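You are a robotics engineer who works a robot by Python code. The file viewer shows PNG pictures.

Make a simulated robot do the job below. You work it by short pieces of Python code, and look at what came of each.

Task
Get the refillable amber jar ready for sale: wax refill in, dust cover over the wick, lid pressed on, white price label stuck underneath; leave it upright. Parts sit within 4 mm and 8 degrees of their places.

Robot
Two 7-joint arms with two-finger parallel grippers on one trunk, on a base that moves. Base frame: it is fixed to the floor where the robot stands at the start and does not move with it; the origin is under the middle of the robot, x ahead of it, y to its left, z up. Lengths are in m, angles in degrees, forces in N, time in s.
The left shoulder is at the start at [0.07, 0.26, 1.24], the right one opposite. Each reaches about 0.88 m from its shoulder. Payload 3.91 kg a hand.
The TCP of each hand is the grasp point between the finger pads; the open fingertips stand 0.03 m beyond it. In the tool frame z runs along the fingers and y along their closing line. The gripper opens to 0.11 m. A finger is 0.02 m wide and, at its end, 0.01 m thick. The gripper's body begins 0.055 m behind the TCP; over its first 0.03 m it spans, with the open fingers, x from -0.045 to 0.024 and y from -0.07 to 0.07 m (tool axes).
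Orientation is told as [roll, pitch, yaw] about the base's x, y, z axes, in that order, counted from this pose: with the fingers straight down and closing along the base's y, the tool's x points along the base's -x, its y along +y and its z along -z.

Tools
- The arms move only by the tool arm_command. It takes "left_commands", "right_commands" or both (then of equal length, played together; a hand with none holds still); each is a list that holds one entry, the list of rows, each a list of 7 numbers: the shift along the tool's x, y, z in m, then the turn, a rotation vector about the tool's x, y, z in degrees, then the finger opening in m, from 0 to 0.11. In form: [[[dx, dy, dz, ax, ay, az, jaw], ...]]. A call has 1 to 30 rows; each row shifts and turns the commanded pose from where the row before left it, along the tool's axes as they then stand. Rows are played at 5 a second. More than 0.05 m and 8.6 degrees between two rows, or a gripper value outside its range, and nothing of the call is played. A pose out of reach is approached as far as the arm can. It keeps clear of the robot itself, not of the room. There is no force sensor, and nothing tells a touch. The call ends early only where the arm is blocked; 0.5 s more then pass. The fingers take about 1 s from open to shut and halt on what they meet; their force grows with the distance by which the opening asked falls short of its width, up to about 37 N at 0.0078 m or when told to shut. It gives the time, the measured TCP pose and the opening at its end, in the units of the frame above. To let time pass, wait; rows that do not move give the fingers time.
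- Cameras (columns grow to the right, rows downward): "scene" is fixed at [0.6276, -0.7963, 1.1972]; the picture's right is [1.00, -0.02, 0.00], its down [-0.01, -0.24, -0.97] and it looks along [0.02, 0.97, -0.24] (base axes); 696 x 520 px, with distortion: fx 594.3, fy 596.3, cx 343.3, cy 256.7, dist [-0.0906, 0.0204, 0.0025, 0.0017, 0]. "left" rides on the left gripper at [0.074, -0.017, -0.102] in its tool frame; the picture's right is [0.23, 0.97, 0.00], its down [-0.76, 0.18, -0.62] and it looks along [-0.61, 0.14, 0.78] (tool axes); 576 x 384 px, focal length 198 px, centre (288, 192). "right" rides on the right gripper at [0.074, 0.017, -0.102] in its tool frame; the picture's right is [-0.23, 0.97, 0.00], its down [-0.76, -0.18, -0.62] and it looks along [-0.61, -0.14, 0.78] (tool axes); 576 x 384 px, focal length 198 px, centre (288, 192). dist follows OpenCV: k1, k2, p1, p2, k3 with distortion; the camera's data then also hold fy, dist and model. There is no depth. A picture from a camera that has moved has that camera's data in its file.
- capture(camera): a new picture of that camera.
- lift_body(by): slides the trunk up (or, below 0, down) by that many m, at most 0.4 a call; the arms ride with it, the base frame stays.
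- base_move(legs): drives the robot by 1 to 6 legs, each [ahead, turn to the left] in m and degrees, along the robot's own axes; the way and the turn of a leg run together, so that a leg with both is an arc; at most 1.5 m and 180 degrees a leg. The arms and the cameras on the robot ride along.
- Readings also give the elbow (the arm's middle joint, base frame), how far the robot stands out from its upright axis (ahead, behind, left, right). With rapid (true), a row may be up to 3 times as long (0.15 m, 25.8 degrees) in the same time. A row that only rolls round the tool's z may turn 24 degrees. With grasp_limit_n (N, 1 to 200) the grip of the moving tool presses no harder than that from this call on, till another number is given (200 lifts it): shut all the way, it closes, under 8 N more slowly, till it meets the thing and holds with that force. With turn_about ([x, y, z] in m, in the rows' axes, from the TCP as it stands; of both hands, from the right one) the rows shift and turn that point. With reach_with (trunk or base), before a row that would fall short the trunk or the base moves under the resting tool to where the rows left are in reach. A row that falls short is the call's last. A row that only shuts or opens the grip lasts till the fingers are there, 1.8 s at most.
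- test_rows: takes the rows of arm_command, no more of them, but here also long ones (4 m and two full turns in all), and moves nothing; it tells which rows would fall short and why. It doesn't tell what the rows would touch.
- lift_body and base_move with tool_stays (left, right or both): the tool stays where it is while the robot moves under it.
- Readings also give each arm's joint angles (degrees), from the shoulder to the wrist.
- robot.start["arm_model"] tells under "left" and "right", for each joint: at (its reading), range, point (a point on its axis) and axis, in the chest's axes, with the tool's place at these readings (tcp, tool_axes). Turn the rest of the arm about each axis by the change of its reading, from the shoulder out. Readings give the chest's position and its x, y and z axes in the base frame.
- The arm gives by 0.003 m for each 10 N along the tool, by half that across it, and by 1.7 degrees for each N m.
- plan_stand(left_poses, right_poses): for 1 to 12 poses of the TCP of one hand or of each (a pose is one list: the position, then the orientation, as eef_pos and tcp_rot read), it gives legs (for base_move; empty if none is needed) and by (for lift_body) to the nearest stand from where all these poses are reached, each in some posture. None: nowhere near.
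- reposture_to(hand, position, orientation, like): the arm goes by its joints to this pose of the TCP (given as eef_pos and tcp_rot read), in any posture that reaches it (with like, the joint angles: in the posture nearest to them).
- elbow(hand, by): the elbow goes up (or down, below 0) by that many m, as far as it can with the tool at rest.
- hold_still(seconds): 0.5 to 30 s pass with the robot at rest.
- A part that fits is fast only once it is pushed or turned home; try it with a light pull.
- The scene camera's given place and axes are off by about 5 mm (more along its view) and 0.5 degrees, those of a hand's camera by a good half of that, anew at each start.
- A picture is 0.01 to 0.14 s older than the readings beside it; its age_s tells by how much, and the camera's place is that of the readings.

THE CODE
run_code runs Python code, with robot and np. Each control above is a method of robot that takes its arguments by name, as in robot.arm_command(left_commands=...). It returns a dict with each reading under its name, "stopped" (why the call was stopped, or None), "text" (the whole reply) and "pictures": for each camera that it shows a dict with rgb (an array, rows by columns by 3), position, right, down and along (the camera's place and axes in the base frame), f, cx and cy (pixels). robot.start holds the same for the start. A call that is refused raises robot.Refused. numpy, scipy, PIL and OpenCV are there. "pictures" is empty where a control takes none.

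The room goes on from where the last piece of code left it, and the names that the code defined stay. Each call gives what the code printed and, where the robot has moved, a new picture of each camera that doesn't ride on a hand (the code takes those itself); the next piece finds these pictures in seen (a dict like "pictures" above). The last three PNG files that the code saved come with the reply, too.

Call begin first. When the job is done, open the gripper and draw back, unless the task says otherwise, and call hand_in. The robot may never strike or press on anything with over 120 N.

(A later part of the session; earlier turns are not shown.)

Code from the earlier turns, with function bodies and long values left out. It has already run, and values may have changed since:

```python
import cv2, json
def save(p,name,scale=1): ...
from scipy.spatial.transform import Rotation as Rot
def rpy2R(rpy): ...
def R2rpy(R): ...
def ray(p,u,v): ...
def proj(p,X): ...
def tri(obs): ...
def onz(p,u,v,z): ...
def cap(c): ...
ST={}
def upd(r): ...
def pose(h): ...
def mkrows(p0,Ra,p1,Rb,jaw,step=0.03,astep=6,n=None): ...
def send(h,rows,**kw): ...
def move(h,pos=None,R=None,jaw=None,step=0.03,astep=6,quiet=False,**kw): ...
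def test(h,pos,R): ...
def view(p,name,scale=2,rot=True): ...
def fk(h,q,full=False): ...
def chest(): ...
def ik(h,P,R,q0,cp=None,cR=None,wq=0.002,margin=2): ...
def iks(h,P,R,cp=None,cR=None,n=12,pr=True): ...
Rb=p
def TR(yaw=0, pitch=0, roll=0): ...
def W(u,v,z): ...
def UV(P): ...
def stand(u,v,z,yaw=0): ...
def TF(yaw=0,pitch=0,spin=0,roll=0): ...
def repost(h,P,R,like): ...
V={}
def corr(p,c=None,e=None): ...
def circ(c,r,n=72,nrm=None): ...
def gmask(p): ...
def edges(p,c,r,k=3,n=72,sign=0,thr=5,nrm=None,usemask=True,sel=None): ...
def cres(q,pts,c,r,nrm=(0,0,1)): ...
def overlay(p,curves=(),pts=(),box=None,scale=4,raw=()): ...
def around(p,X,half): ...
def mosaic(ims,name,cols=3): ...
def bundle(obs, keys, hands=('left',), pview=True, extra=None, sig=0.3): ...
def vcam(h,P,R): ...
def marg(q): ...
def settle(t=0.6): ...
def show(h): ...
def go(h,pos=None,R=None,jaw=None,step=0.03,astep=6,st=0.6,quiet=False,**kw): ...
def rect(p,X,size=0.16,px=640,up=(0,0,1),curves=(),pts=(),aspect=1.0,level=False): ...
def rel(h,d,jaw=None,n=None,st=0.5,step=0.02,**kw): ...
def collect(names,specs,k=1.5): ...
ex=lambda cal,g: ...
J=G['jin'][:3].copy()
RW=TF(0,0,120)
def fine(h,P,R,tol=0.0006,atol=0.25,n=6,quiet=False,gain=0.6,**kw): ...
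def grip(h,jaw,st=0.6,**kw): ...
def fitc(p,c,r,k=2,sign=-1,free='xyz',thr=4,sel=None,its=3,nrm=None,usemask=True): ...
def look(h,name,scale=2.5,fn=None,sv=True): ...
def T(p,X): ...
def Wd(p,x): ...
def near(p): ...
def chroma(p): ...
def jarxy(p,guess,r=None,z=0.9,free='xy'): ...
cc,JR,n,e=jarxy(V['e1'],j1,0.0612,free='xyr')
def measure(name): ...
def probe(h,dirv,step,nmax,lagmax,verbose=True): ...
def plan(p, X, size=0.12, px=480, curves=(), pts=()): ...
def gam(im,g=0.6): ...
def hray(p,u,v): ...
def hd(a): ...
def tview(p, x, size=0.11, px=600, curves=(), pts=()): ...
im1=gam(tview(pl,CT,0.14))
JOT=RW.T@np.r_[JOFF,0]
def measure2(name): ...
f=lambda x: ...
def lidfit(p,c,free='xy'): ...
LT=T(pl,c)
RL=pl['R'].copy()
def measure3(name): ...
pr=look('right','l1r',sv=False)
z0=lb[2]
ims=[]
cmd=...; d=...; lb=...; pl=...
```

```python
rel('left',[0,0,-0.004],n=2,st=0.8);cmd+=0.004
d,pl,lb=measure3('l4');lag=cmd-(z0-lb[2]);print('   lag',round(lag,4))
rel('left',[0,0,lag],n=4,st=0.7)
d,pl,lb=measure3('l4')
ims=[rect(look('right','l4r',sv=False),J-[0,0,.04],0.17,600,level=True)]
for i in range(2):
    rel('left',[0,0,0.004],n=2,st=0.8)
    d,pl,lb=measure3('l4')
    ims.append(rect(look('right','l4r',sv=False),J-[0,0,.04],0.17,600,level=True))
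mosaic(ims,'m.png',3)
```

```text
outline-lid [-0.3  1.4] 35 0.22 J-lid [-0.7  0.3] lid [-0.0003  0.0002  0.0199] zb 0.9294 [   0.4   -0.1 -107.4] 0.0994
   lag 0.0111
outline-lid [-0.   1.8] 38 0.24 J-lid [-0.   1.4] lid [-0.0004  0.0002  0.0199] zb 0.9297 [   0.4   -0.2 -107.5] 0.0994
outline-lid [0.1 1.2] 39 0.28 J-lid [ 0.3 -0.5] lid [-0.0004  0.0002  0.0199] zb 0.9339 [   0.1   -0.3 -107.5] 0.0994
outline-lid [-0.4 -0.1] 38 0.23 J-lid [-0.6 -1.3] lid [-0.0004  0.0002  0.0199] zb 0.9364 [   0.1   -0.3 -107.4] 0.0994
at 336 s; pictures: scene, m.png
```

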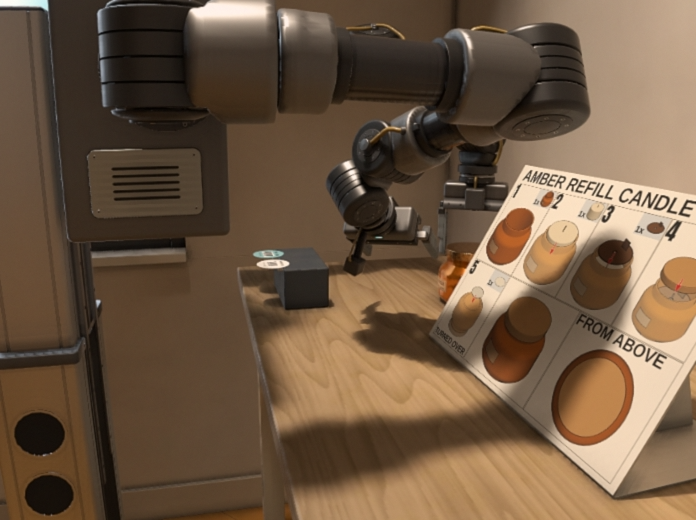

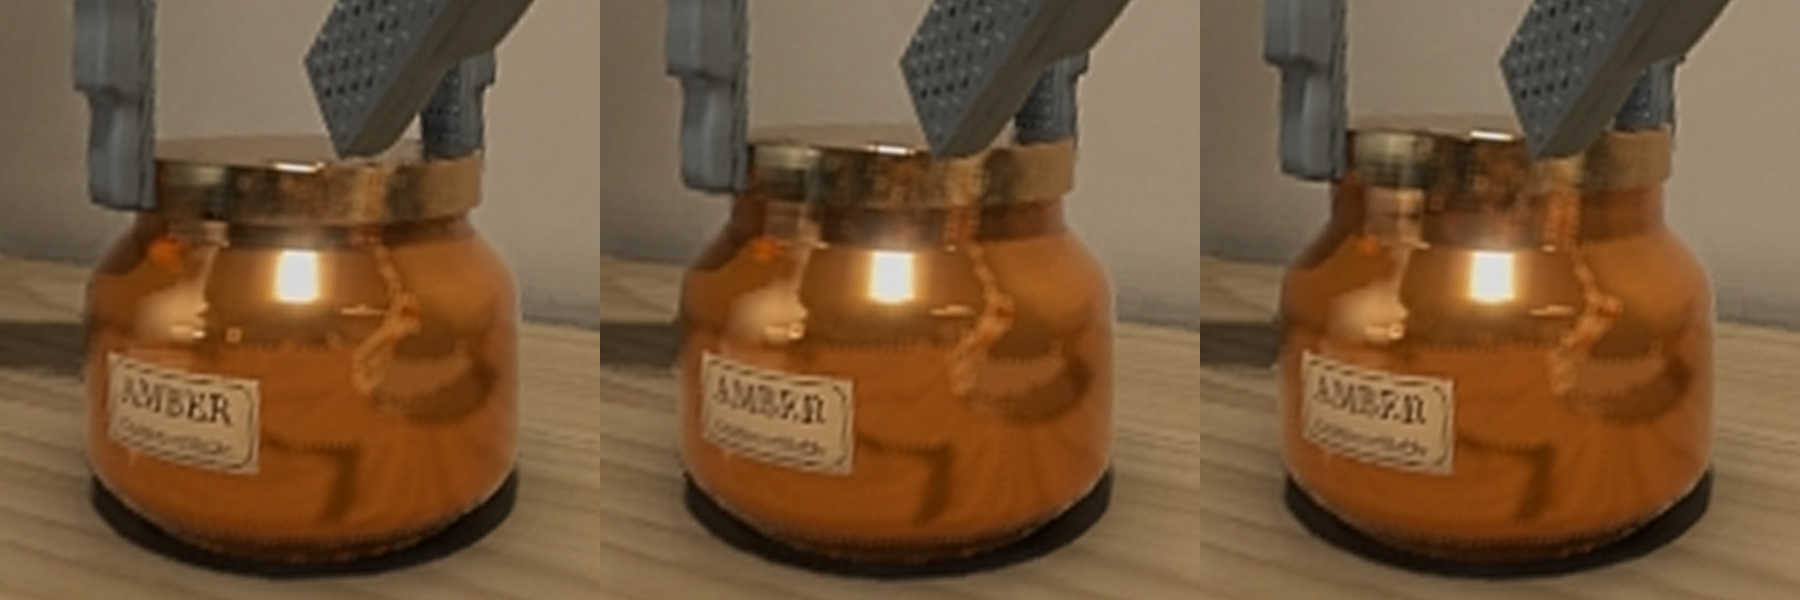

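```python
rel('left',[-0.0002,0,-0.0075],n=4,st=0.7)
d,pl,lb=measure3('l5')
grip('left',0.11,grasp_limit_n=200)
rel('left',[0,0,0.035],n=3)
pl=look('left','l6',sv=False);c,_,n,e=lidfit(pl,np.r_[J[:2],0.9415]);print('lid-J',c-J,n,e)
cc,_,n,e=jarxy(pl,J);print('outline-J',cc[:2]+(pl['R']@JOT)[:2]-J[:2])
pr0=look('right','l6r',sv=False)
grip('left',0.0)
go('left',np.r_[c[:2],0.979],RW,step=0.008)
lag=probe('left',[0,0,-1],0.003,10,0.019)
pr1=look('right','l7r',sv=False)
mosaic([rect(pr0,J,0.13,700,level=True),rect(pr1,J,0.13,700,level=True)],'m.png',2)
```

```text
outline-lid [0.  1.8] 34 0.23 J-lid [-0.3 -0.1] lid [-0.0004  0.0003  0.0199] zb 0.9296 [   0.3   -0.3 -107.5] 0.0994
width 0.1101
lid-J [ 0.0001 -0.0008  0.0005] 70 0.17
outline-J [0.0002 0.0015]
width 0.0
left uvz [0.9205 0.0574 0.9809] rpy [-0.3, 0.2, -107.6] w 0.0 q [ 103   11 -114   81  -71   16   40] elb [0.77 0.24 1.31] t 344.3
0.003 [0.8864 0.2536 0.9784] lag 0.0005 [-0.3, 0.2, -107.6] 0.0
0.006 [0.8876 0.2531 0.975 ] lag 0.0001 [-0.3, 0.2, -107.6] 0.0
0.009 [0.8877 0.2532 0.9743] lag 0.0024 [-0.2, 0.1, -107.9] 0.0
0.012 [0.889  0.2535 0.9746] lag 0.0057 [-0.2, 0.2, -107.9] 0.0
0.015 [0.8889 0.2535 0.9745] lag 0.0086 [0.1, 0.2, -108.0] 0.0
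0.018 [0.8888 0.2535 0.9744] lag 0.0115 [0.2, 0.4, -107.9] 0.0
0.021 [0.8888 0.2535 0.9744] lag 0.0145 [0.3, 0.4, -107.9] 0.0
0.024 [0.8886 0.2534 0.9743] lag 0.0174 [0.5, 0.5, -107.9] 0.0
0.027 [0.8886 0.2534 0.9743] lag 0.0204 [0.6, 0.6, -107.9] 0.0
at 353 s; pictures: scene, m.png
```

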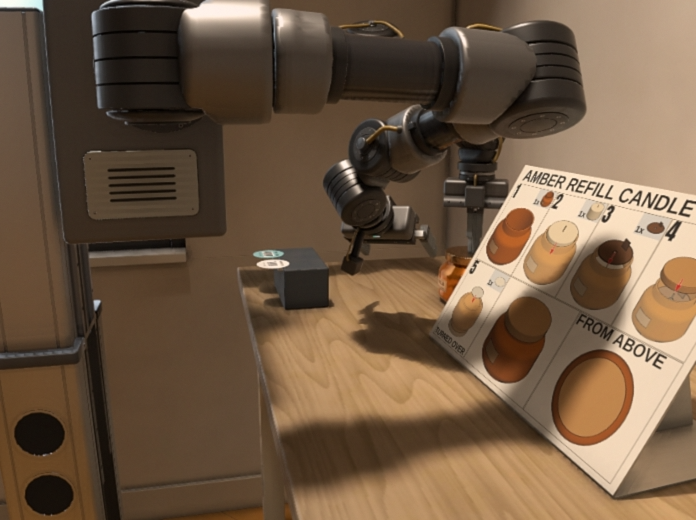

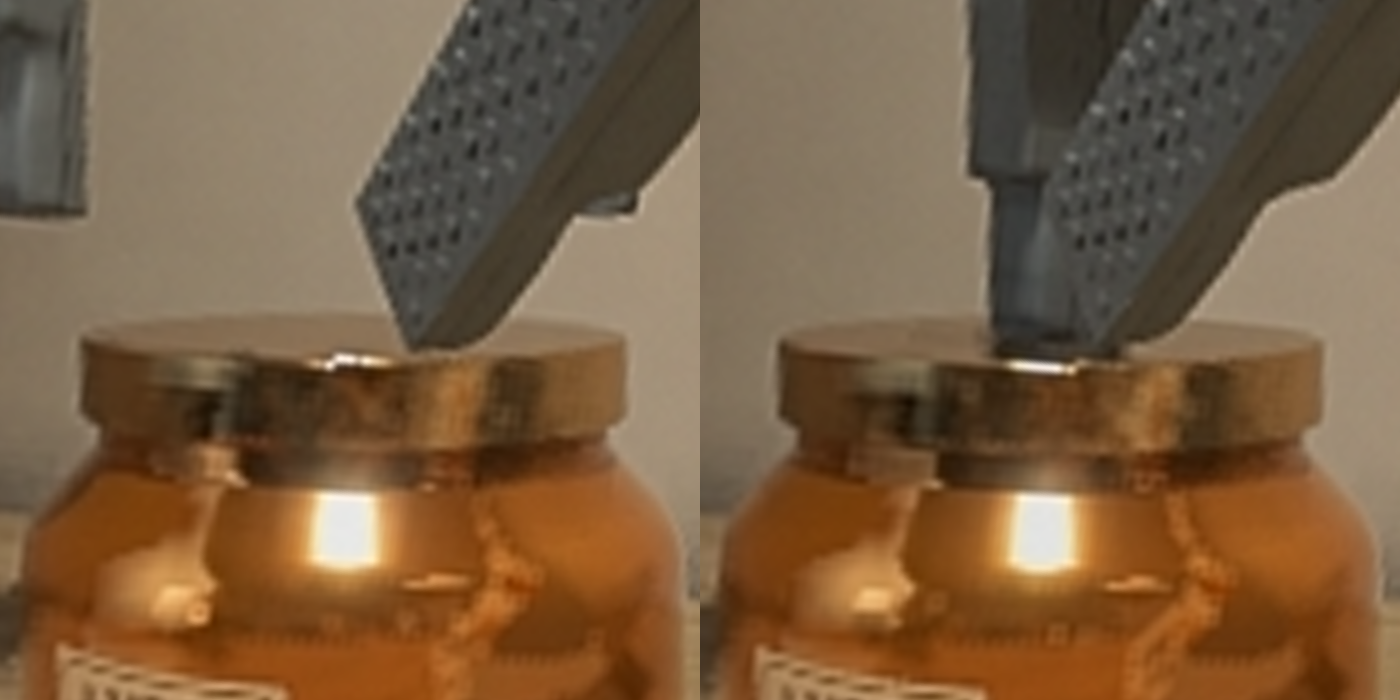

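```python
rel('left',[0,0,0.02],n=5,st=0.3)
rel('left',[0,0,0.015],n=2);show('left')
grip('left',0.11)
pl=look('left','l8',sv=False);c,_,n,e=lidfit(pl,np.r_[J[:2],0.9425]);print('lid-J',c-J,n,e)
go('left',np.r_[c[:2],0.975],RL,step=0.008)
pl=look('left','l8',sv=False);c,_,n,e=lidfit(pl,np.r_[J[:2],0.9425]);print(T(pl,c),n,e)
rel('left',np.r_[(c-pl['P'])[:2]*0.5,0.9625-pl['P'][2]],n=3)
pl=look('left','l8',sv=False);c,_,n,e=lidfit(pl,np.r_[J[:2],0.9425]);print(T(pl,c),n,e)
grip('left',0.0,grasp_limit_n=15)
def sideprof(name):
    p=look('right',name,sv=False)
    return rect(p,J-[0,0,.04],0.17,680,level=True),p
im0,p0=sideprof('m0')
def shift(pa,pb,box):
    x0,y0,x1,y1=box
    a=cv2.cvtColor(pa['rgb'],cv2.COLOR_RGB2GRAY).astype(np.float32);b=cv2.cvtColor(pb['rgb'],cv2.COLOR_RGB2GRAY).astype(np.float32)
    Wm=np.array([[1,0,x0],[0,1,y0]],np.float32)
    try: cc,Wm=cv2.findTransformECC(a[y0:y1,x0:x1].copy(),b,Wm,cv2.MOTION_TRANSLATION,(3,100,1e-5),None,1)
    except Exception as ex: return None
    return (Wm[:,2]-[x0,y0]).round(2)
z0=pose('left')[0][2]
for i in range(6):
    rel('left',[0,0,0.001],st=0.5)
    im1,p1=sideprof('m1')
    print(i+1,round((pose('left')[0][2]-z0)*1000,1),'jar label px',shift(p0,p1,(220,95,258,125)),'finger px',shift(p0,p1,(255,150,275,190)),'table',shift(p0,p1,(300,50,380,100)))
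mosaic([im0,im1],'m.png',2)
```

```text
Traceback (most recent call last):
  File "code60", line 2, in <module>
    rel('left',[0,0,0.02],n=5,st=0.3)
    ~~~^^^^^^^^^^^^^^^^^^^^^^^^^^^^^^
  File "code26", line 6, in rel
    if st: settle(st)
           ~~~~~~^^^^
  File "code23", line 2, in settle
    def settle(t=0.6): return upd(robot.hold_still(seconds=t))
                                  ~~~~~~~~~~~~~~~~^^^^^^^^^^^
Refused: 0.3 is not a number from 0.5 to 30
at 354 s; pictures: scene
```

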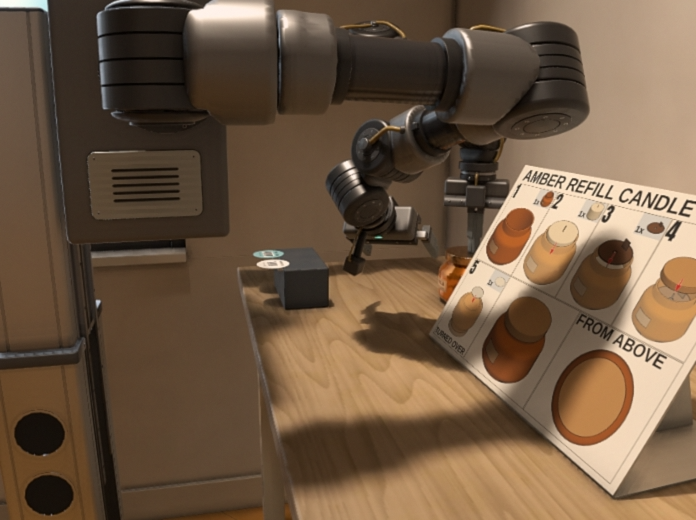

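```python
rel('left',[0,0,0.015],n=2);show('left')
grip('left',0.11)
pl=look('left','l8',sv=False);c,_,n,e=lidfit(pl,np.r_[J[:2],0.9425]);print('lid-J',c-J,n,e)
go('left',np.r_[c[:2],0.975],RL,step=0.008)
pl=look('left','l8',sv=False);c,_,n,e=lidfit(pl,np.r_[J[:2],0.9425]);print(T(pl,c),n,e)
rel('left',np.r_[(c-pl['P'])[:2]*0.5,0.9625-pl['P'][2]],n=3)
pl=look('left','l8',sv=False);c,_,n,e=lidfit(pl,np.r_[J[:2],0.9425]);print(T(pl,c),n,e)
grip('left',0.0,grasp_limit_n=1,st=1.5)
def sideprof(name):
    p=look('right',name,sv=False)
    return rect(p,J-[0,0,.04],0.17,680,level=True),p
def shift(pa,pb,box):
    x0,y0,x1,y1=box
    a=cv2.cvtColor(pa['rgb'],cv2.COLOR_RGB2GRAY).astype(np.float32);b=cv2.cvtColor(pb['rgb'],cv2.COLOR_RGB2GRAY).astype(np.float32)
    Wm=np.array([[1,0,x0],[0,1,y0]],np.float32)
    try: cc,Wm=cv2.findTransformECC(a[y0:y1,x0:x1].copy(),b,Wm,cv2.MOTION_TRANSLATION,(3,100,1e-5),None,1)
    except Exception as ex: return None
    return (Wm[:,2]-[x0,y0]).round(2)
im0,p0=sideprof('m0')
z0=pose('left')[0][2]
for i in range(4):
    rel('left',[0,0,0.001],st=0.5)
    im1,p1=sideprof('m1')
    print(i+1,round((pose('left')[0][2]-z0)*1000,1),ST['left_gripper_width'],'jar label px',shift(p0,p1,(220,95,258,125)),'lid px',shift(p0,p1,(190,148,240,168)),'table',shift(p0,p1,(300,50,380,100)))
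mosaic([im0,im1],'m.png',2)
```

```text
left uvz [0.9211 0.0569 0.9876] rpy [-0.2, 0.2, -108.1] w 0.0 q [ 103   11 -113   81  -72   16   39] elb [0.77 0.24 1.31] t 355.3
width 0.11
lid-J [-0.0001  0.      0.0015] 69 0.13
left uvz [0.9205 0.0585 0.9747] rpy [0.4, -0.3, -107.3] w 0.11 q [ 102   12 -113   82  -71   14   40] elb [0.78 0.24 1.3 ] t 358.7
[ 0.0003 -0.0003  0.0325] 71 0.14
[ 0.0011 -0.0009  0.0189] 61 0.13
width 0.1001
1 2.4 0.1001 jar label px [-0.07  0.09] lid px [-0.1   0.15] table [-0.14  0.06]
2 4.1 0.1003 jar label px [-0.14  0.12] lid px [-0.14  0.16] table [-0.06  0.06]
3 4.2 0.1002 jar label px [0.08 0.05] lid px [0.02 0.1 ] table [ 0.04 -0.  ]
4 6.4 0.0999 jar label px [0.12 0.1 ] lid px [0.06 0.09] table [0.01 0.04]
at 368 s; pictures: scene, m.png
```

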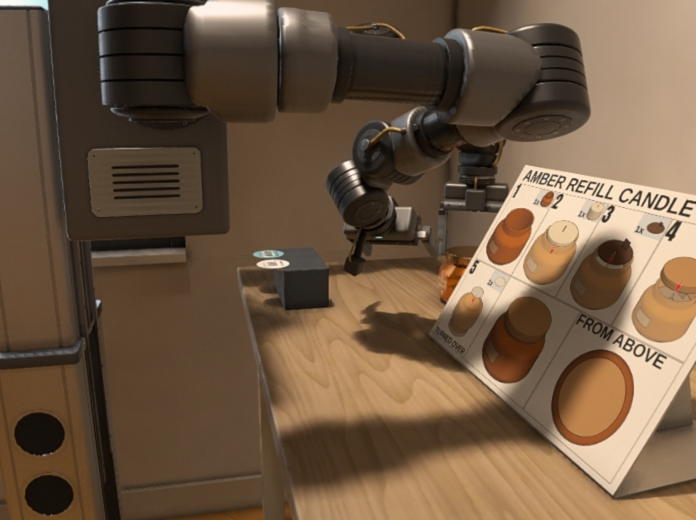

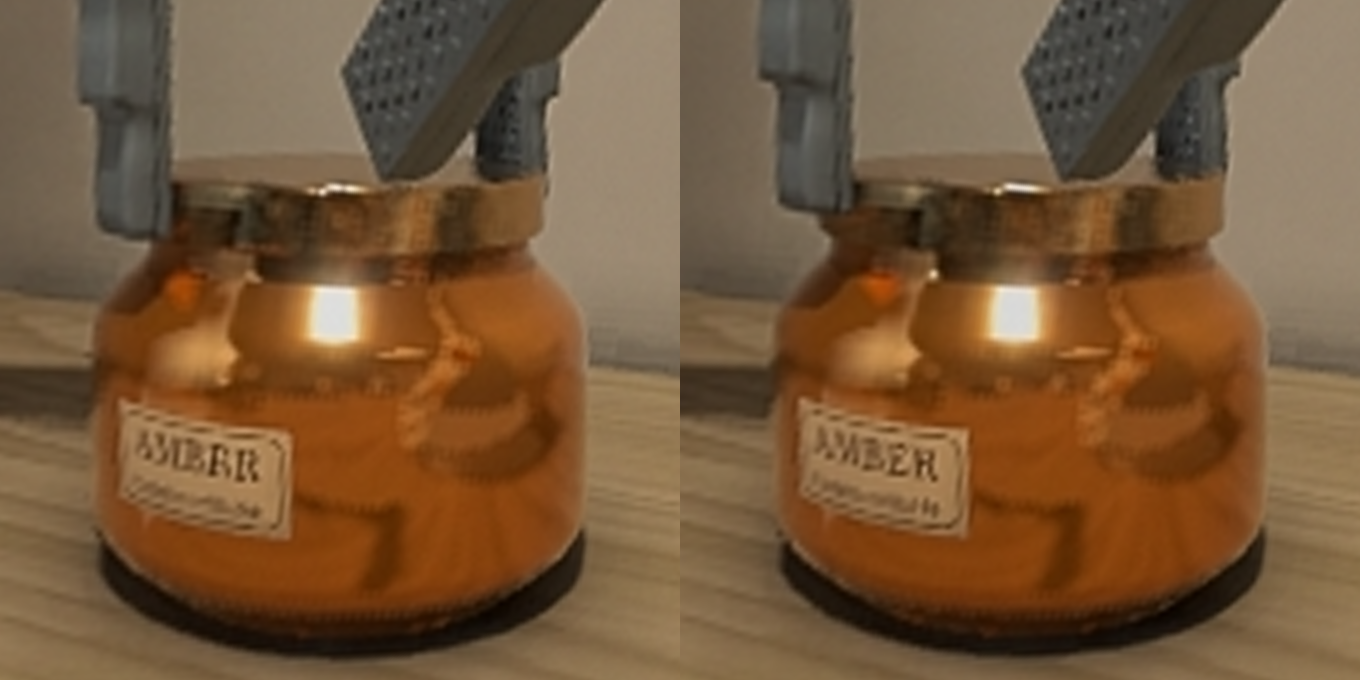

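```python
ims=[]
for F in [3,7,15]:
    grip('left',0.108,grasp_limit_n=200,st=0)
    rel('left',[0,0,0.9615-pose('left')[0][2]],n=2)
    grip('left',0.0,grasp_limit_n=F,st=1.0)
    im0,p0=sideprof('m0');z0=pose('left')[0][2]
    stop=False
    for i in range(3):
        rel('left',[0,0,0.0015],st=0.5)
        im1,p1=sideprof('m1')
        sj,sl=shift(p0,p1,(220,95,258,125)),shift(p0,p1,(190,148,240,168))
        print(F,i+1,round((pose('left')[0][2]-z0)*1000,1),ST['left_gripper_width'],'jar px',sj,'lid px',sl)
        if sl is None or sl[1]>0.8: stop=True
    ims.append(im1)
    if stop: break
mosaic(ims,'m.png',3)
```

```text
width 0.1081
width 0.1002
3 1 0.0 0.1002 jar px [-0.07  0.02] lid px [0.16 0.06]
3 2 1.2 0.1001 jar px [0.68 0.03] lid px [0.46 0.  ]
3 3 1.8 0.1001 jar px [0.63 0.06] lid px [0.61 0.02]
width 0.108
width 0.1003
7 1 2.0 0.1003 jar px [-0.23  0.05] lid px [-0.07  1.8 ]
7 2 2.9 0.1003 jar px [-0.13 -0.03] lid px [0.56 2.03]
7 3 4.2 0.1003 jar px [-0.12 -0.03] lid px [-0.49  3.69]
at 386 s; pictures: scene
```

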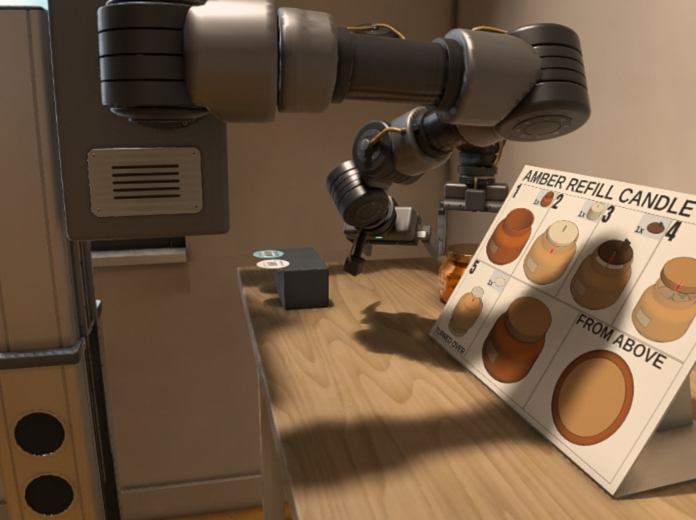

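```python
pref=V['m0']
rel('left',[0,0,-0.002],st=0.5)
grip('left',0.108,grasp_limit_n=200)
im0,p0=sideprof('n0');print('rest vs pressed',shift(pref,p0,(190,148,240,168)),shift(pref,p0,(220,95,258,125)))
def pulltest(F,steps=3):
    grip('left',0.108,grasp_limit_n=200,st=0)
    rel('left',[0,0,0.9615-pose('left')[0][2]],n=2)
    grip('left',0.0,grasp_limit_n=F,st=1.0)
    im0,p0=sideprof('n1');z0=pose('left')[0][2]
    for i in range(steps):
        rel('left',[0,0,0.0015],st=0.5)
        im1,p1=sideprof('n2')
        sj,sl=shift(p0,p1,(220,95,258,125)),shift(p0,p1,(190,148,240,168))
        print(F,i+1,round((pose('left')[0][2]-z0)*1000,1),ST['left_gripper_width'],'jar px',sj,'lid px',sl)
    return im1
im1=pulltest(1)
mosaic([im0,im1],'m.png',2)
```

```text
width 0.1081
rest vs pressed [-0.24 -0.42] [-0.16 -0.03]
width 0.1081
width 0.1
1 1 1.5 0.1 jar px [-0.01  0.02] lid px [0.38 1.36]
1 2 3.9 0.1 jar px [-0.01  0.02] lid px [0.58 3.18]
1 3 4.6 0.1 jar px [0.01 0.02] lid px [0.31 3.83]
at 396 s; pictures: scene, m.png
```

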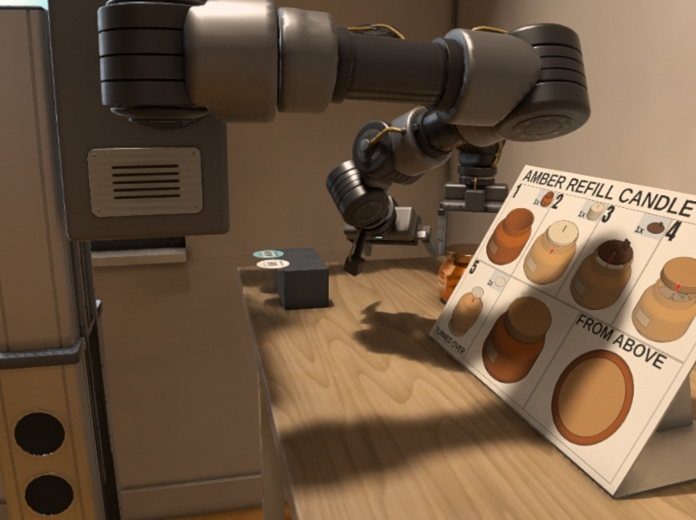

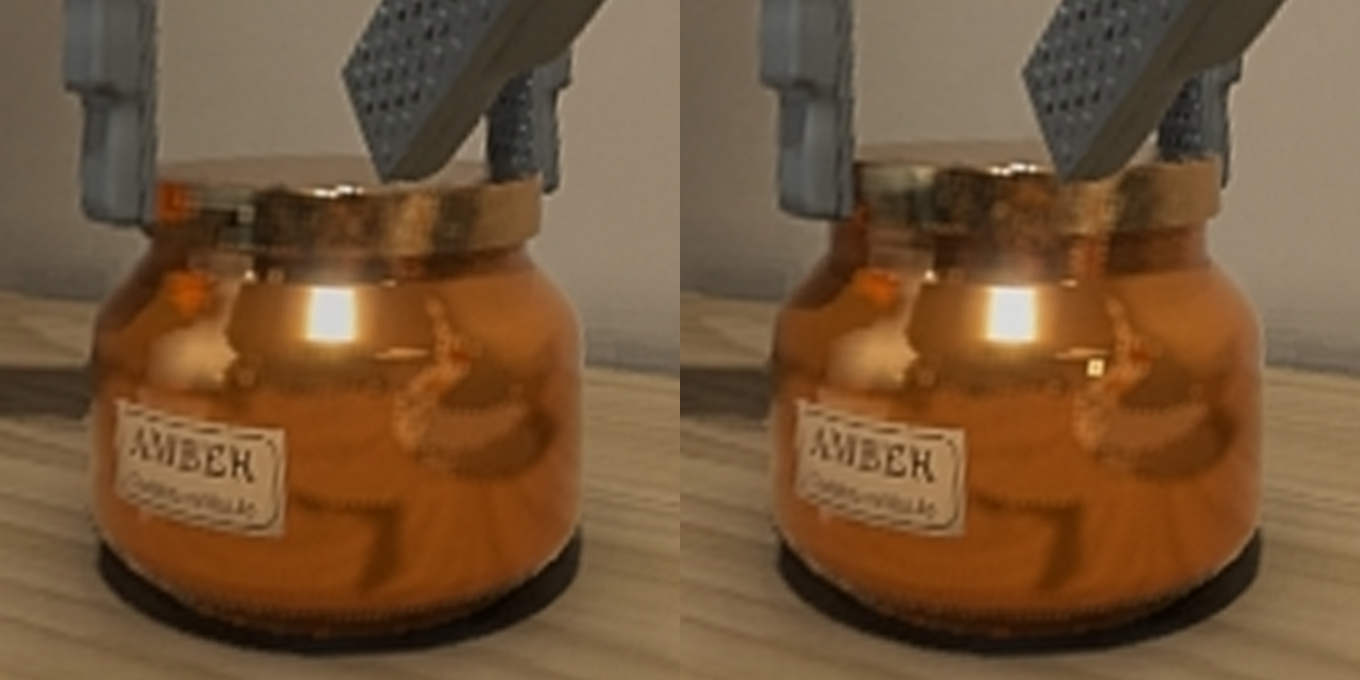

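```python
rel('left',[0,0,-0.004],n=2,st=0.5)
grip('left',0.11,grasp_limit_n=200)
rel('left',[0,0,0.03],n=3)
pl=look('left','n3',sv=False);c,_,n,e=lidfit(pl,np.r_[J[:2],0.942]);print('lid-J',c-J,n,e)
grip('left',0.0)
go('left',np.r_[c[:2],0.979],RL,step=0.008)
lag=probe('left',[0,0,-1],0.004,8,0.012)
settle(1.0)
rel('left',[0,0,lag],n=4,st=0)
rel('left',[0,0,0.012],n=2)
grip('left',0.11)
pl=look('left','n4',sv=False);c,_,n,e=lidfit(pl,np.r_[J[:2],0.9425]);print('lid-J',c-J,n,e)
go('left',np.r_[c[:2],0.972],RL,step=0.008)
pl=look('left','n4',sv=False);c,_,n,e=lidfit(pl,np.r_[J[:2],0.9425]);print(T(pl,c),n,e)
rel('left',np.r_[(c-pl['P'])[:2]*0.4,0.9625-pl['P'][2]],n=3)
im1=pulltest(1)
grip('left',0.11,grasp_limit_n=200)
rel('left',[0,0,0.05],n=3)
im0,p0=sideprof('n5');print('now vs pressed',shift(pref,p0,(190,148,240,168)),shift(pref,p0,(220,95,258,125)))
mosaic([im1,im0],'m.png',2)
```

```text
width 0.1102
lid-J [0.0019 0.002  0.001 ] 66 0.16
width 0.0
left uvz [0.9208 0.0592 0.9797] rpy [0.2, -0.1, -107.2] w 0.0 q [ 102   12 -113   81  -71   15   39] elb [0.78 0.24 1.31] t 403.0
0.004 [0.887  0.2546 0.9755] lag -0.0002 [0.2, -0.1, -107.2] 0.0
0.008 [0.8877 0.2529 0.9739] lag 0.0022 [0.2, -0.1, -107.2] 0.0
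0.012 [0.8876 0.2529 0.9738] lag 0.0061 [0.4, 0.2, -107.2] 0.0
0.016 [0.8875 0.2529 0.9737] lag 0.01 [0.6, 0.2, -107.2] 0.0
0.02 [0.8874 0.2529 0.9736] lag 0.0139 [0.7, 0.2, -107.2] 0.0
width 0.1101
lid-J [0.     0.0025 0.0015] 73 0.29
left uvz [0.9195 0.0594 0.9731] rpy [0.1, -0.1, -107.8] w 0.1101 q [ 102   12 -114   81  -70   15   39] elb [0.78 0.24 1.31] t 414.6
[ 0.0018 -0.0004  0.0312] 71 0.21
width 0.1101
width 0.1004
1 1 0.3 0.1004 jar px [-0.   -0.08] lid px [-0.23 -0.21]
1 2 1.5 0.1004 jar px [0.16 0.01] lid px [-0.01  0.  ]
1 3 4.8 0.1 jar px [0.6 0.1] lid px [0.27 0.04]
width 0.1102
now vs pressed [ 0.07 -0.35] [ 0.57 -0.13]
at 426 s; pictures: scene, m.png
```

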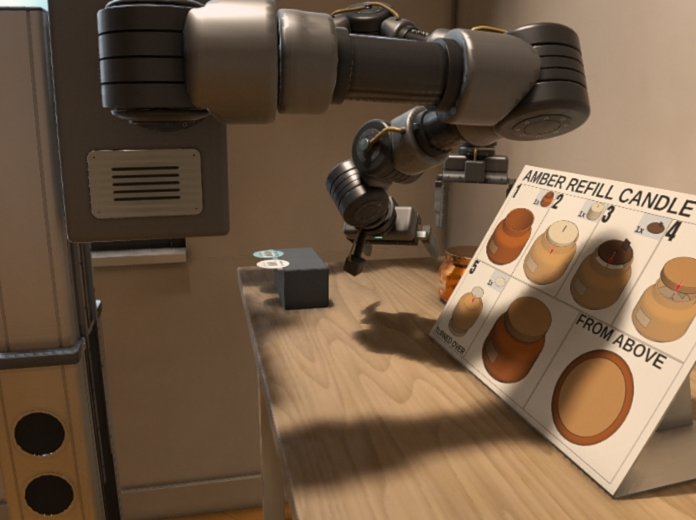

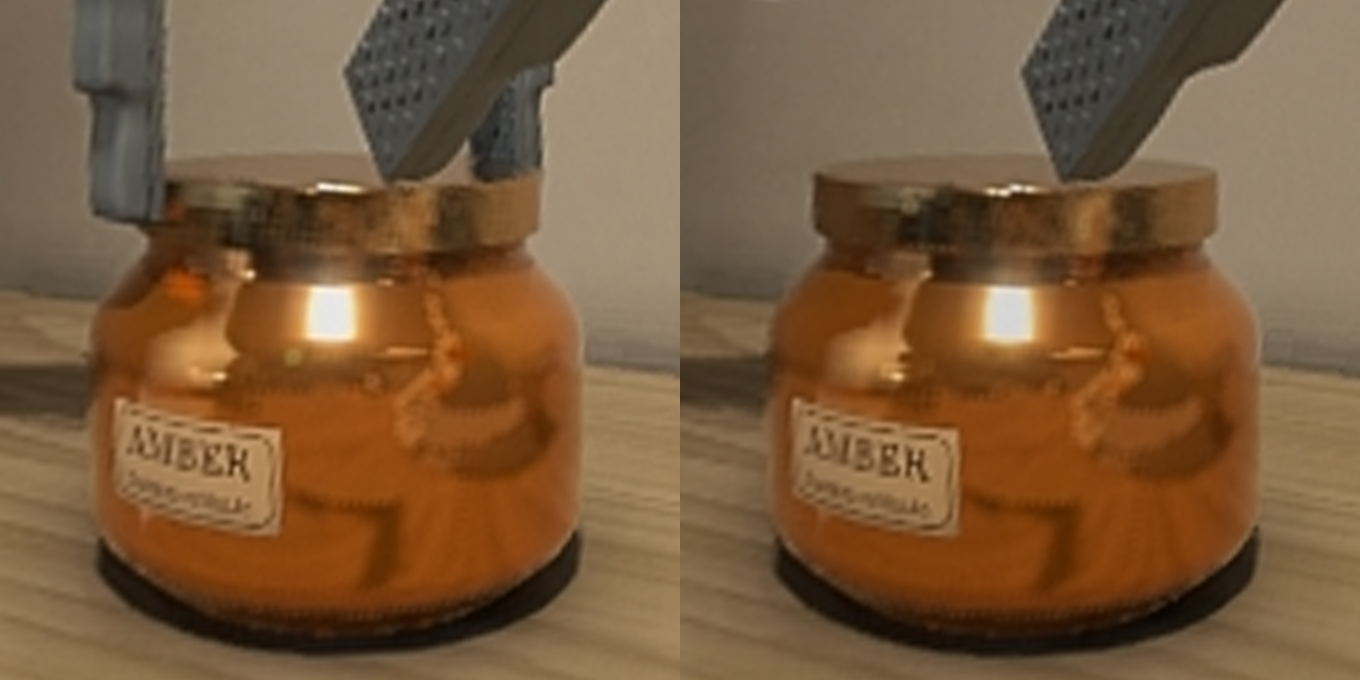

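```python
J=np.r_[c[:2],0.941];print('jar',UV(J))
for nm,p,uv,z in [('disp back right bottom',V['a5'],(195,165),0.85),('disp back right bottom',V['e1'],(308,367),0.85),('disp top back right',V['e1'],(218,425),0.925),('card base front',V['a4'],(935,440),0.85),('card corner',V['a5'],(482,476),0.85)]:
    print(nm,UV(onz(corr(p),uv[0]/2.5,uv[1]/2.5,z)))
def pathik(h,poses,q0,cp_,cR_,pr=True,sub=4):
    q=np.array(q0,float);mm=99;out=[];prev=None
    for P,R in poses:
        seq=[(P,R)] if prev is None else [(prev[0]+(P-prev[0])*t,prev[1]@Rot.from_rotvec(Rot.from_matrix(prev[1].T@R).as_rotvec()*t).as_matrix()) for t in np.arange(1,sub+1)/sub]
        for Pp,Rp in seq:
            q,e=ik(h,Pp,Rp,q,cp_,cR_)
            m=marg(q) if e<0.002 else -e*1000
            mm=min(mm,m)
        if pr: print('   ',UV(P).round(2),q.round(0),round(m),'elb',UV(cp_+cR_@fk(h,q,True)[2][3]).round(2))
        prev=(P,R)
    return mm
qL=[102,12,-114,81,-70,15,-20]
seg1=[(W(0.965,0.068,0.905),TF(0,0,170)),(W(0.81,0.045,0.905),TF(0,0,170))]
print('seg1 now',pathik('left',seg1,qL,*chest()))
seg2=[(W(0.80,0.07,0.905),TF(0,0,135)),(W(0.66,-0.07,0.905),TF(0,0,135)),(W(0.67,-0.10,0.905),TF(0,0,180)),(W(0.585,-0.10,0.905),TF(0,0,180))]
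for bu in [0.1,0.18]:
  for bv,by in [(-0.07,0),(-0.07,-15),(-0.2,0),(-0.28,0)]:
    print(bu,bv,by,round(pathik('left',seg2,qL,*stand(bu,bv,1.24,by),pr=False),1))
```

```text
jar [0.9207 0.0606 0.941 ]
disp back right bottom [0.6526 0.0779 0.85  ]
disp back right bottom [0.6505 0.0757 0.85  ]
disp top back right [0.6555 0.0774 0.925 ]
card base front [ 0.8527 -0.093   0.85  ]
card corner [ 0.782  -0.0974  0.85  ]
    [0.96 0.07 0.9 ] [  92.    7. -115.   62.  -69.   13.  -24.] 15 elb [0.79 0.21 1.24]
    [0.81 0.05 0.9 ] [  96.   15. -114.  106.  -66.   -1.   10.] 18 elb [0.78 0.26 1.27]
seg1 now 14.538387777198508
0.1 -0.07 0 -5.9
0.1 -0.07 -15 13.4
0.1 -0.2 0 9.0
0.1 -0.28 0 2.6
0.18 -0.07 0 14.6
0.18 -0.07 -15 14.7
0.18 -0.2 0 14.4
0.18 -0.28 0 13.5
at 426 s; pictures: none, as the robot has not moved
```

```python
go('right',W(0.75,-0.05,1.04),TF(50,40,340))
go('right',W(0.75,-0.25,1.15),TF(40,25,290))
RF=TF(0,0,172)
go('left',W(0.955,0.065,1.01),RF,jaw=0.09)
fk_=J+hd(8)*0.064
go('left',np.r_[fk_[:2],0.99],RF)
pl=look('left','o1',fn='left');c,_,n,e=lidfit(pl,np.r_[J[:2],0.9425]);print(T(pl,c),n,e)
```

```text
right uvz [ 0.7495 -0.0498  1.0396] rpy [-15.9, -37.2, 87.4] w 0.11 q [ 112    7 -111  136  -51  -36  143] elb [ 0.77 -0.34  1.37] t 428.0
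right uvz [ 0.7498 -0.25    1.1543] rpy [-23.5, -8.4, 124.1] w 0.11 q [ 134   40 -108  143  -59    6   87] elb [ 0.64 -0.56  1.45] t 430.7
left uvz [0.9563 0.0637 1.0092] rpy [0.0, -0.3, -159.9] w 0.0901 q [ 110    6 -128   74  -61   29  -14] elb [0.77 0.21 1.35] t 433.6
left uvz [0.9839 0.069  0.9904] rpy [0.3, 0.2, -159.9] w 0.0901 q [ 106    4 -128   63  -62   30  -21] elb [0.78 0.19 1.32] t 435.1
[-0.0637  0.0002  0.0477] 17 0.09
at 435 s; pictures: scene, left.png
```

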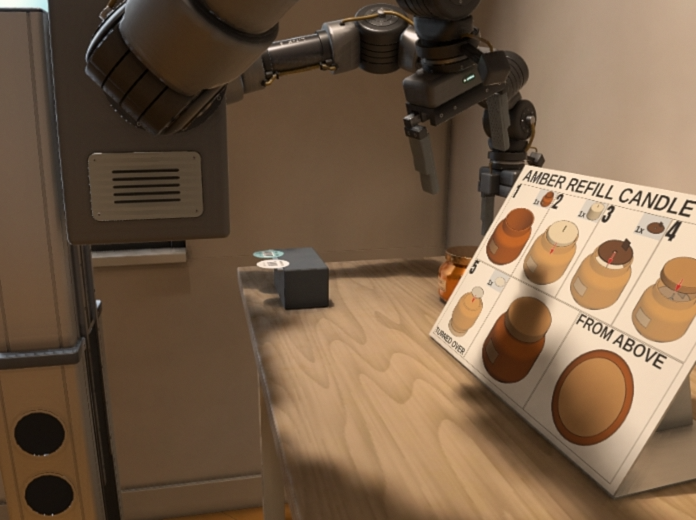

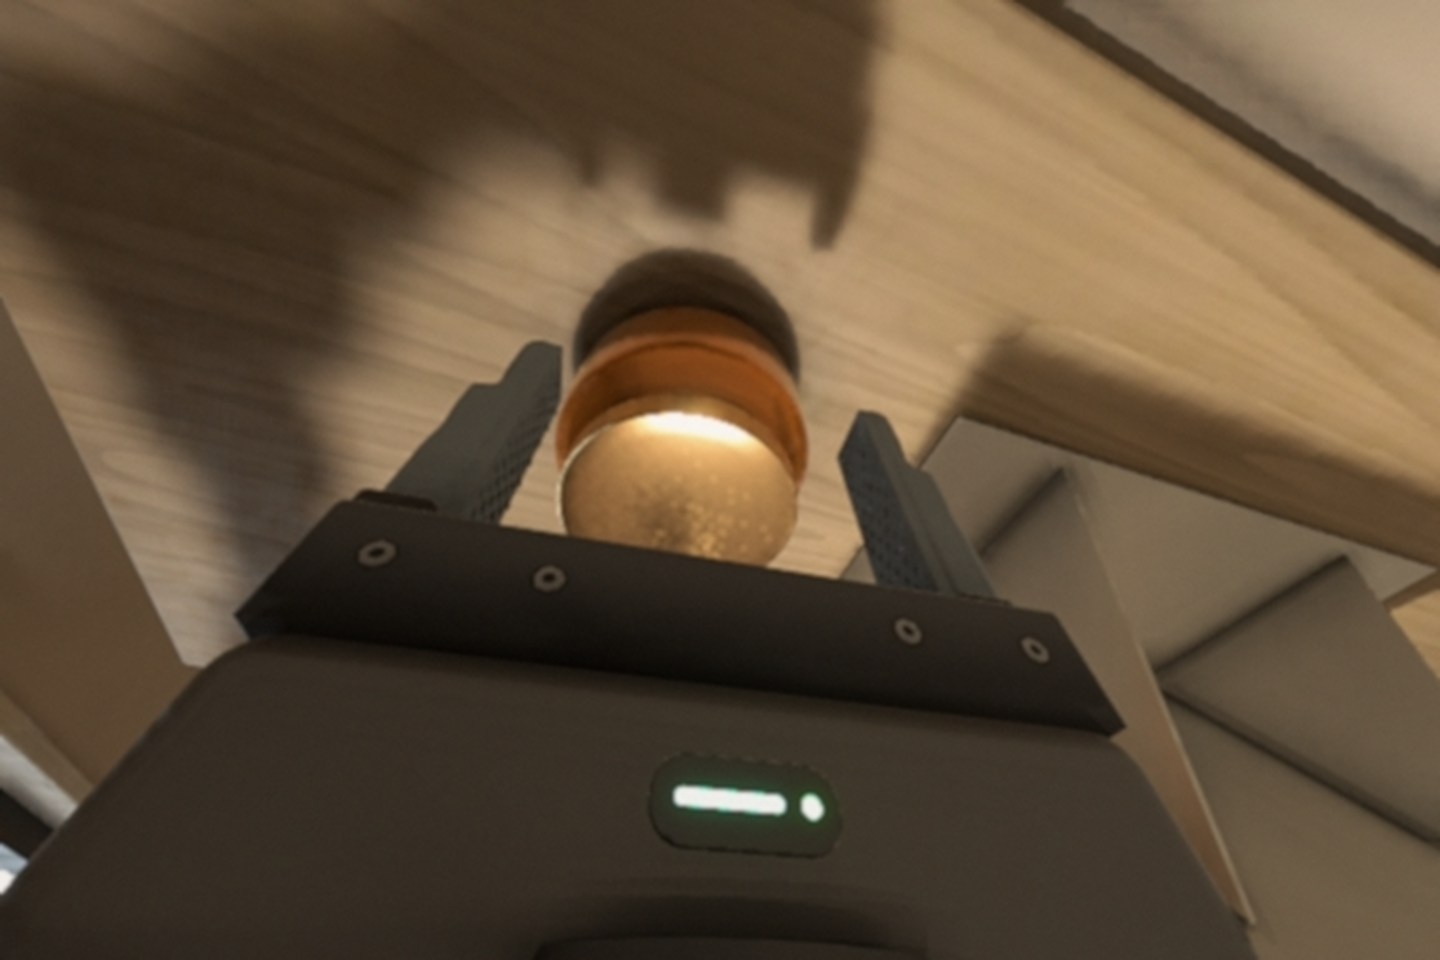

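```python
go('left',np.r_[fk_[:2],0.903],RF,step=0.015)
rel('left',hd(188)*0.05,step=0.005)
pl=look('left','o2',sv=False);show('left')
rel('left',hd(188)*0.117,step=0.007)
pl=look('left','o3',fn='left');show('left')
rel('left',hd(8)*0.008,n=2)
rel('left',[0,0,0.1],step=0.02)
P,R=pose('left');Jg=P+hd(188)*0.06
go('left',np.r_[Jg[:2],1.0],RF)
pl=look('left','o4',fn='left2');c,_,n,e=lidfit(pl,np.r_[Jg[:2],0.9425]);c,_,n,e=lidfit(pl,c);print(UV(c),n,e)
```

```text
left uvz [0.9846 0.0696 0.9026] rpy [-0.2, 0.4, -159.3] w 0.0901 q [  95    3 -127   57  -60   24  -23] elb [0.79 0.19 1.25] t 437.4
left uvz [0.9353 0.0622 0.9027] rpy [-0.2, 0.5, -159.2] w 0.0901 q [  97    8 -122   75  -62   14  -14] elb [0.78 0.22 1.26] t 440.2
left uvz [0.8195 0.0463 0.903 ] rpy [-0.1, 0.5, -159.2] w 0.0901 q [  97   14 -117  104  -64    0    7] elb [0.78 0.25 1.27] t 444.5
left uvz [0.7676 0.0404 1.0013] rpy [0.3, -0.2, -159.9] w 0.0899 q [ 107   16 -109  120  -69    7   20] elb [0.76 0.27 1.34] t 449.6
[0.7699 0.0389 0.9425] 73 0.1
at 450 s; pictures: scene, left.png, left2.png
```

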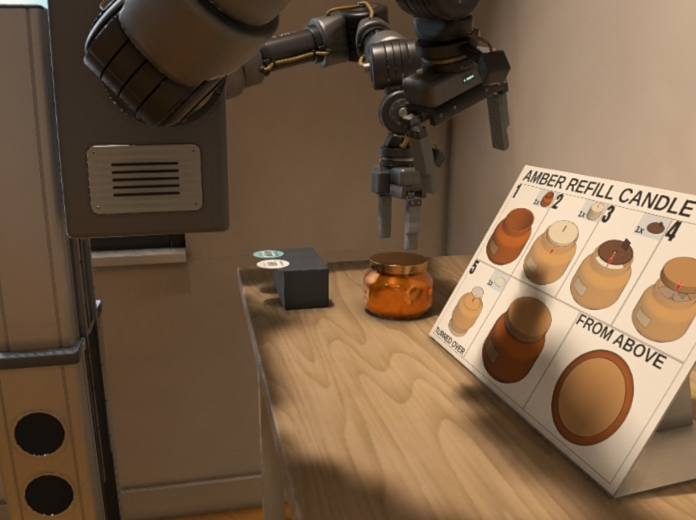

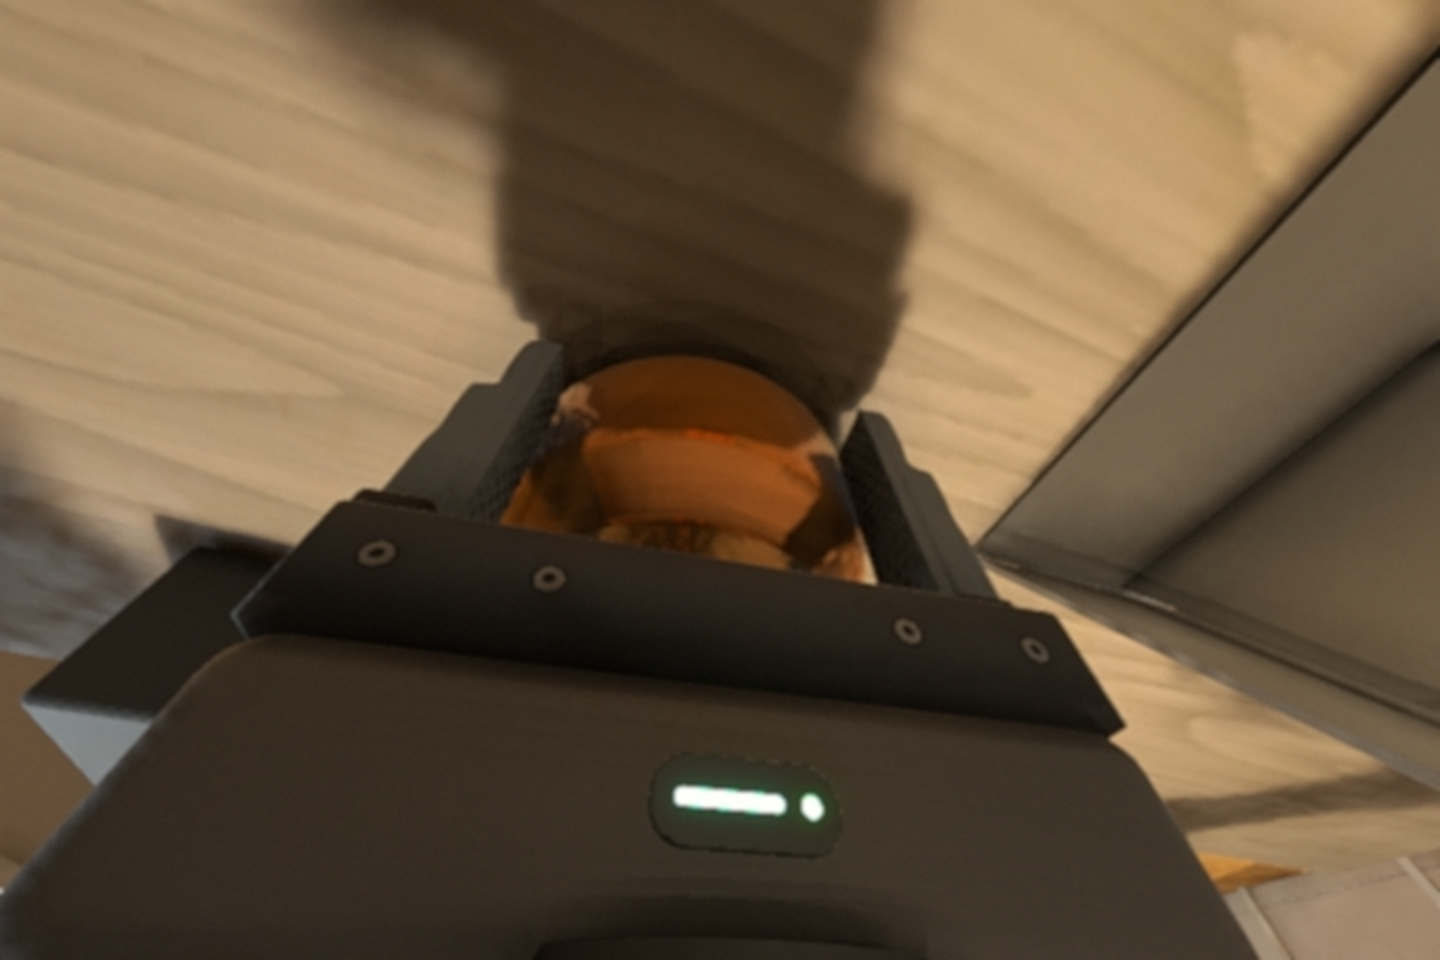

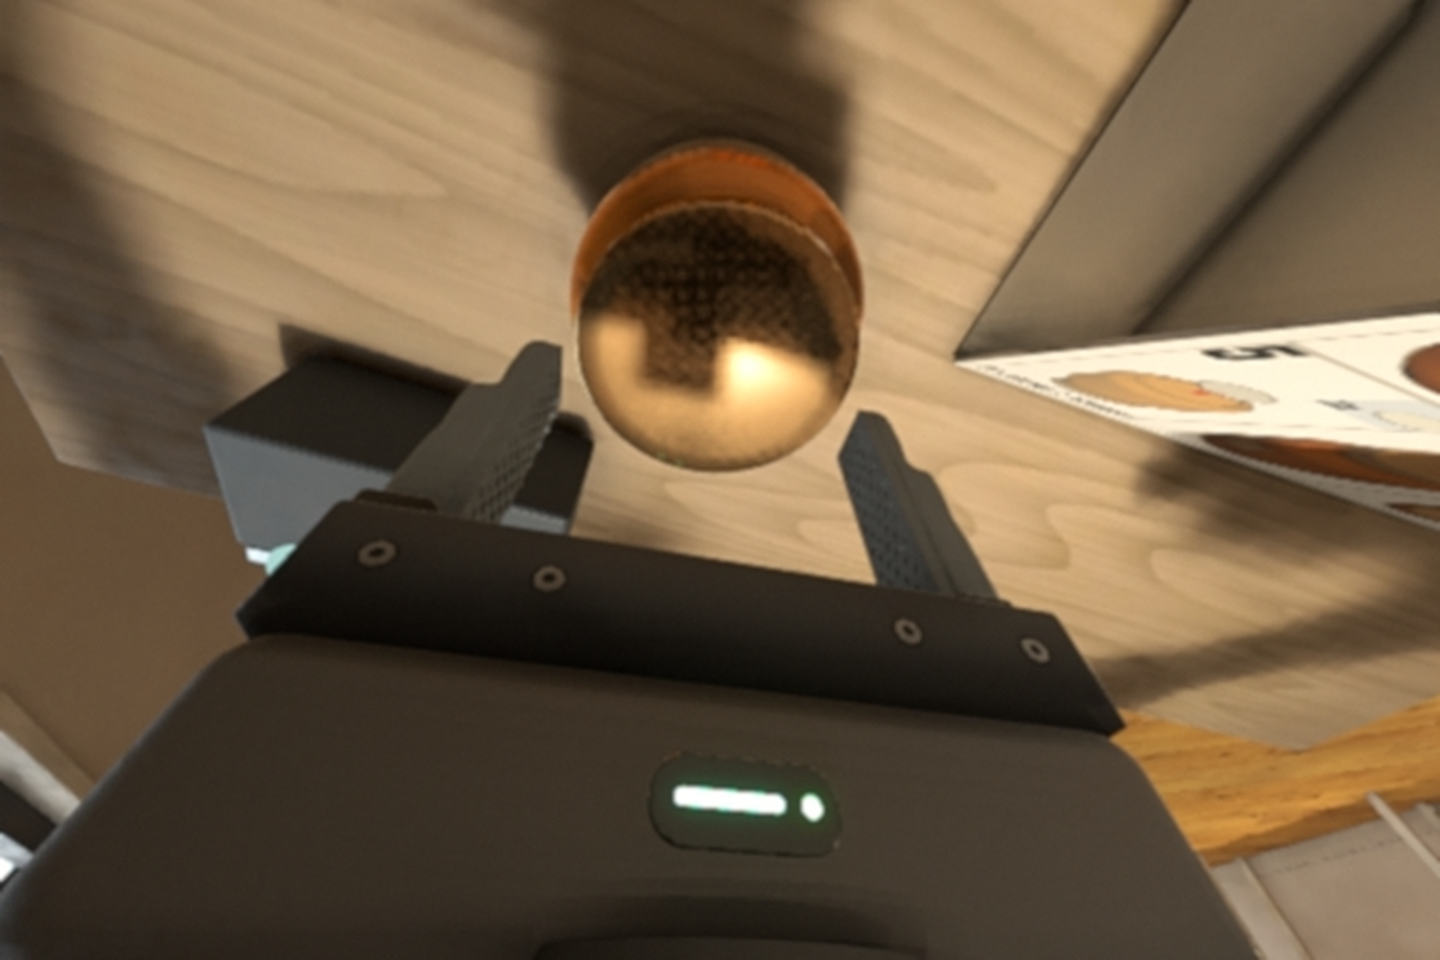

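```python
J=np.r_[c[:2],0.941]
print('rear leg',UV(onz(Rb,693/2,118/2,0)),'rear table corner',UV(onz(Rb,714/2,325/2,0.75)),UV(onz(Rb,1150/2,160/2,0.75)))
rel('left',[0,0,0.03])
r=upd(robot.base_move(legs=[[-0.16,0]]));print(r['stopped'],UV(np.array(ST['chest position'])),ST['robot x, y, heading'],ST['stands out'])
RF=TF(0,0,135)
go('left',np.r_[J[:2],1.0],RF)
pl=look('left','o5',sv=False);c,_,n,e=lidfit(pl,np.r_[J[:2],0.9425]);c,_,n,e=lidfit(pl,c);print(UV(c),n,e)
J=np.r_[c[:2],0.941]
fk_=J+hd(45)*0.064
go('left',np.r_[fk_[:2],0.99],RF)
test('left',np.r_[fk_[:2],0.903],RF)
```

```text
rear leg [-0.6303 -0.1629  0.    ] rear table corner [-0.5112 -0.1044  0.75  ] [-0.5557 -0.801   0.75  ]
None [ 0.1764 -0.0749  1.2439] [0.1916, -0.0344, 13.1] [0.526, 0.284, 0.41, 0.555]
left uvz [0.7716 0.037  0.9994] rpy [0.1, -0.3, -122.9] w 0.0899 q [ 104    8 -116   77  -70   20   23] elb [0.62 0.21 1.33] t 455.3
[0.771  0.0384 0.9425] 70 0.12
left uvz [0.8174 0.0842 0.9884] rpy [-0.2, 0.3, -122.5] w 0.0899 q [ 104    7 -123   64  -68   25   13] elb [0.62 0.21 1.32] t 457.0
every row is in reach
at 457 s; pictures: scene
```

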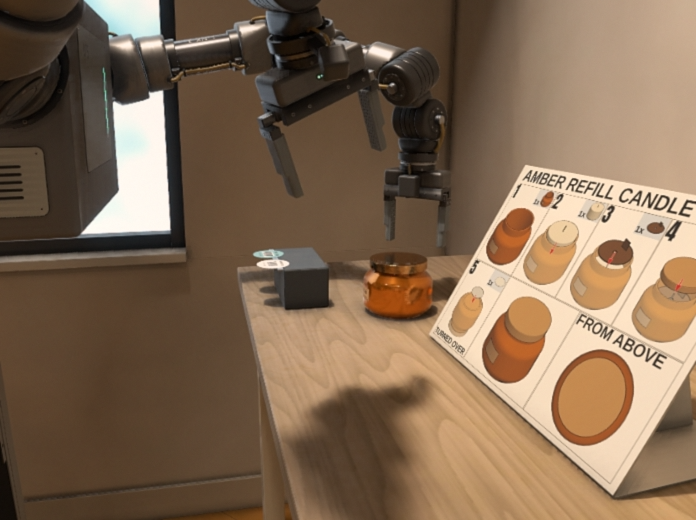

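```python
go('right',W(0.60,-0.38,1.14),TF(15,30,270))
go('left',np.r_[fk_[:2],0.903],RF,step=0.015)
rel('left',hd(225)*0.206,step=0.007);show('left')
rel('left',hd(45)*0.008,n=2)
rel('left',[0,0,0.1],step=0.02)
P,R=pose('left');Jg=P+hd(225)*0.058
RF=TF(0,0,180)
go('left',np.r_[Jg[:2],1.02],RF)
pl=look('left','o6',fn='left');c,_,n,e=lidfit(pl,np.r_[Jg[:2],0.9425]);c,_,n,e=lidfit(pl,c);print(UV(c),n,e)
J=np.r_[c[:2],0.941]
```

```text
!! right hand out of reach, approached as far as the arm can: row 2 (row 2: joint 3, 4 at its end (1 is at the shoulder); short by 0.009 m and 1.0 degrees)
right uvz [ 0.5929 -0.2936  1.15  ] rpy [-24.8, -5.6, 122.1] w 0.11 q [ 156   33 -146  144  -33    1   78] elb [ 0.41 -0.53  1.53] t 459.0
left uvz [0.8145 0.0813 0.9016] rpy [-0.1, -0.2, -122.4] w 0.0899 q [  94    6 -124   60  -62   20   12] elb [0.63 0.2  1.26] t 461.1
left uvz [ 0.67   -0.0619  0.9029] rpy [-0.1, -0.2, -122.4] w 0.0905 q [  93   -2 -112   88  -68    4   44] elb [0.62 0.15 1.25] t 467.9
left uvz [ 0.6333 -0.0993  1.0167] rpy [-0.2, 0.1, -167.6] w 0.09 q [ 111   -6 -110   98  -66   17   13] elb [0.6  0.12 1.36] t 474.1
[ 0.6305 -0.1007  0.9425] 21 0.32
at 474 s; pictures: scene, left.png
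```

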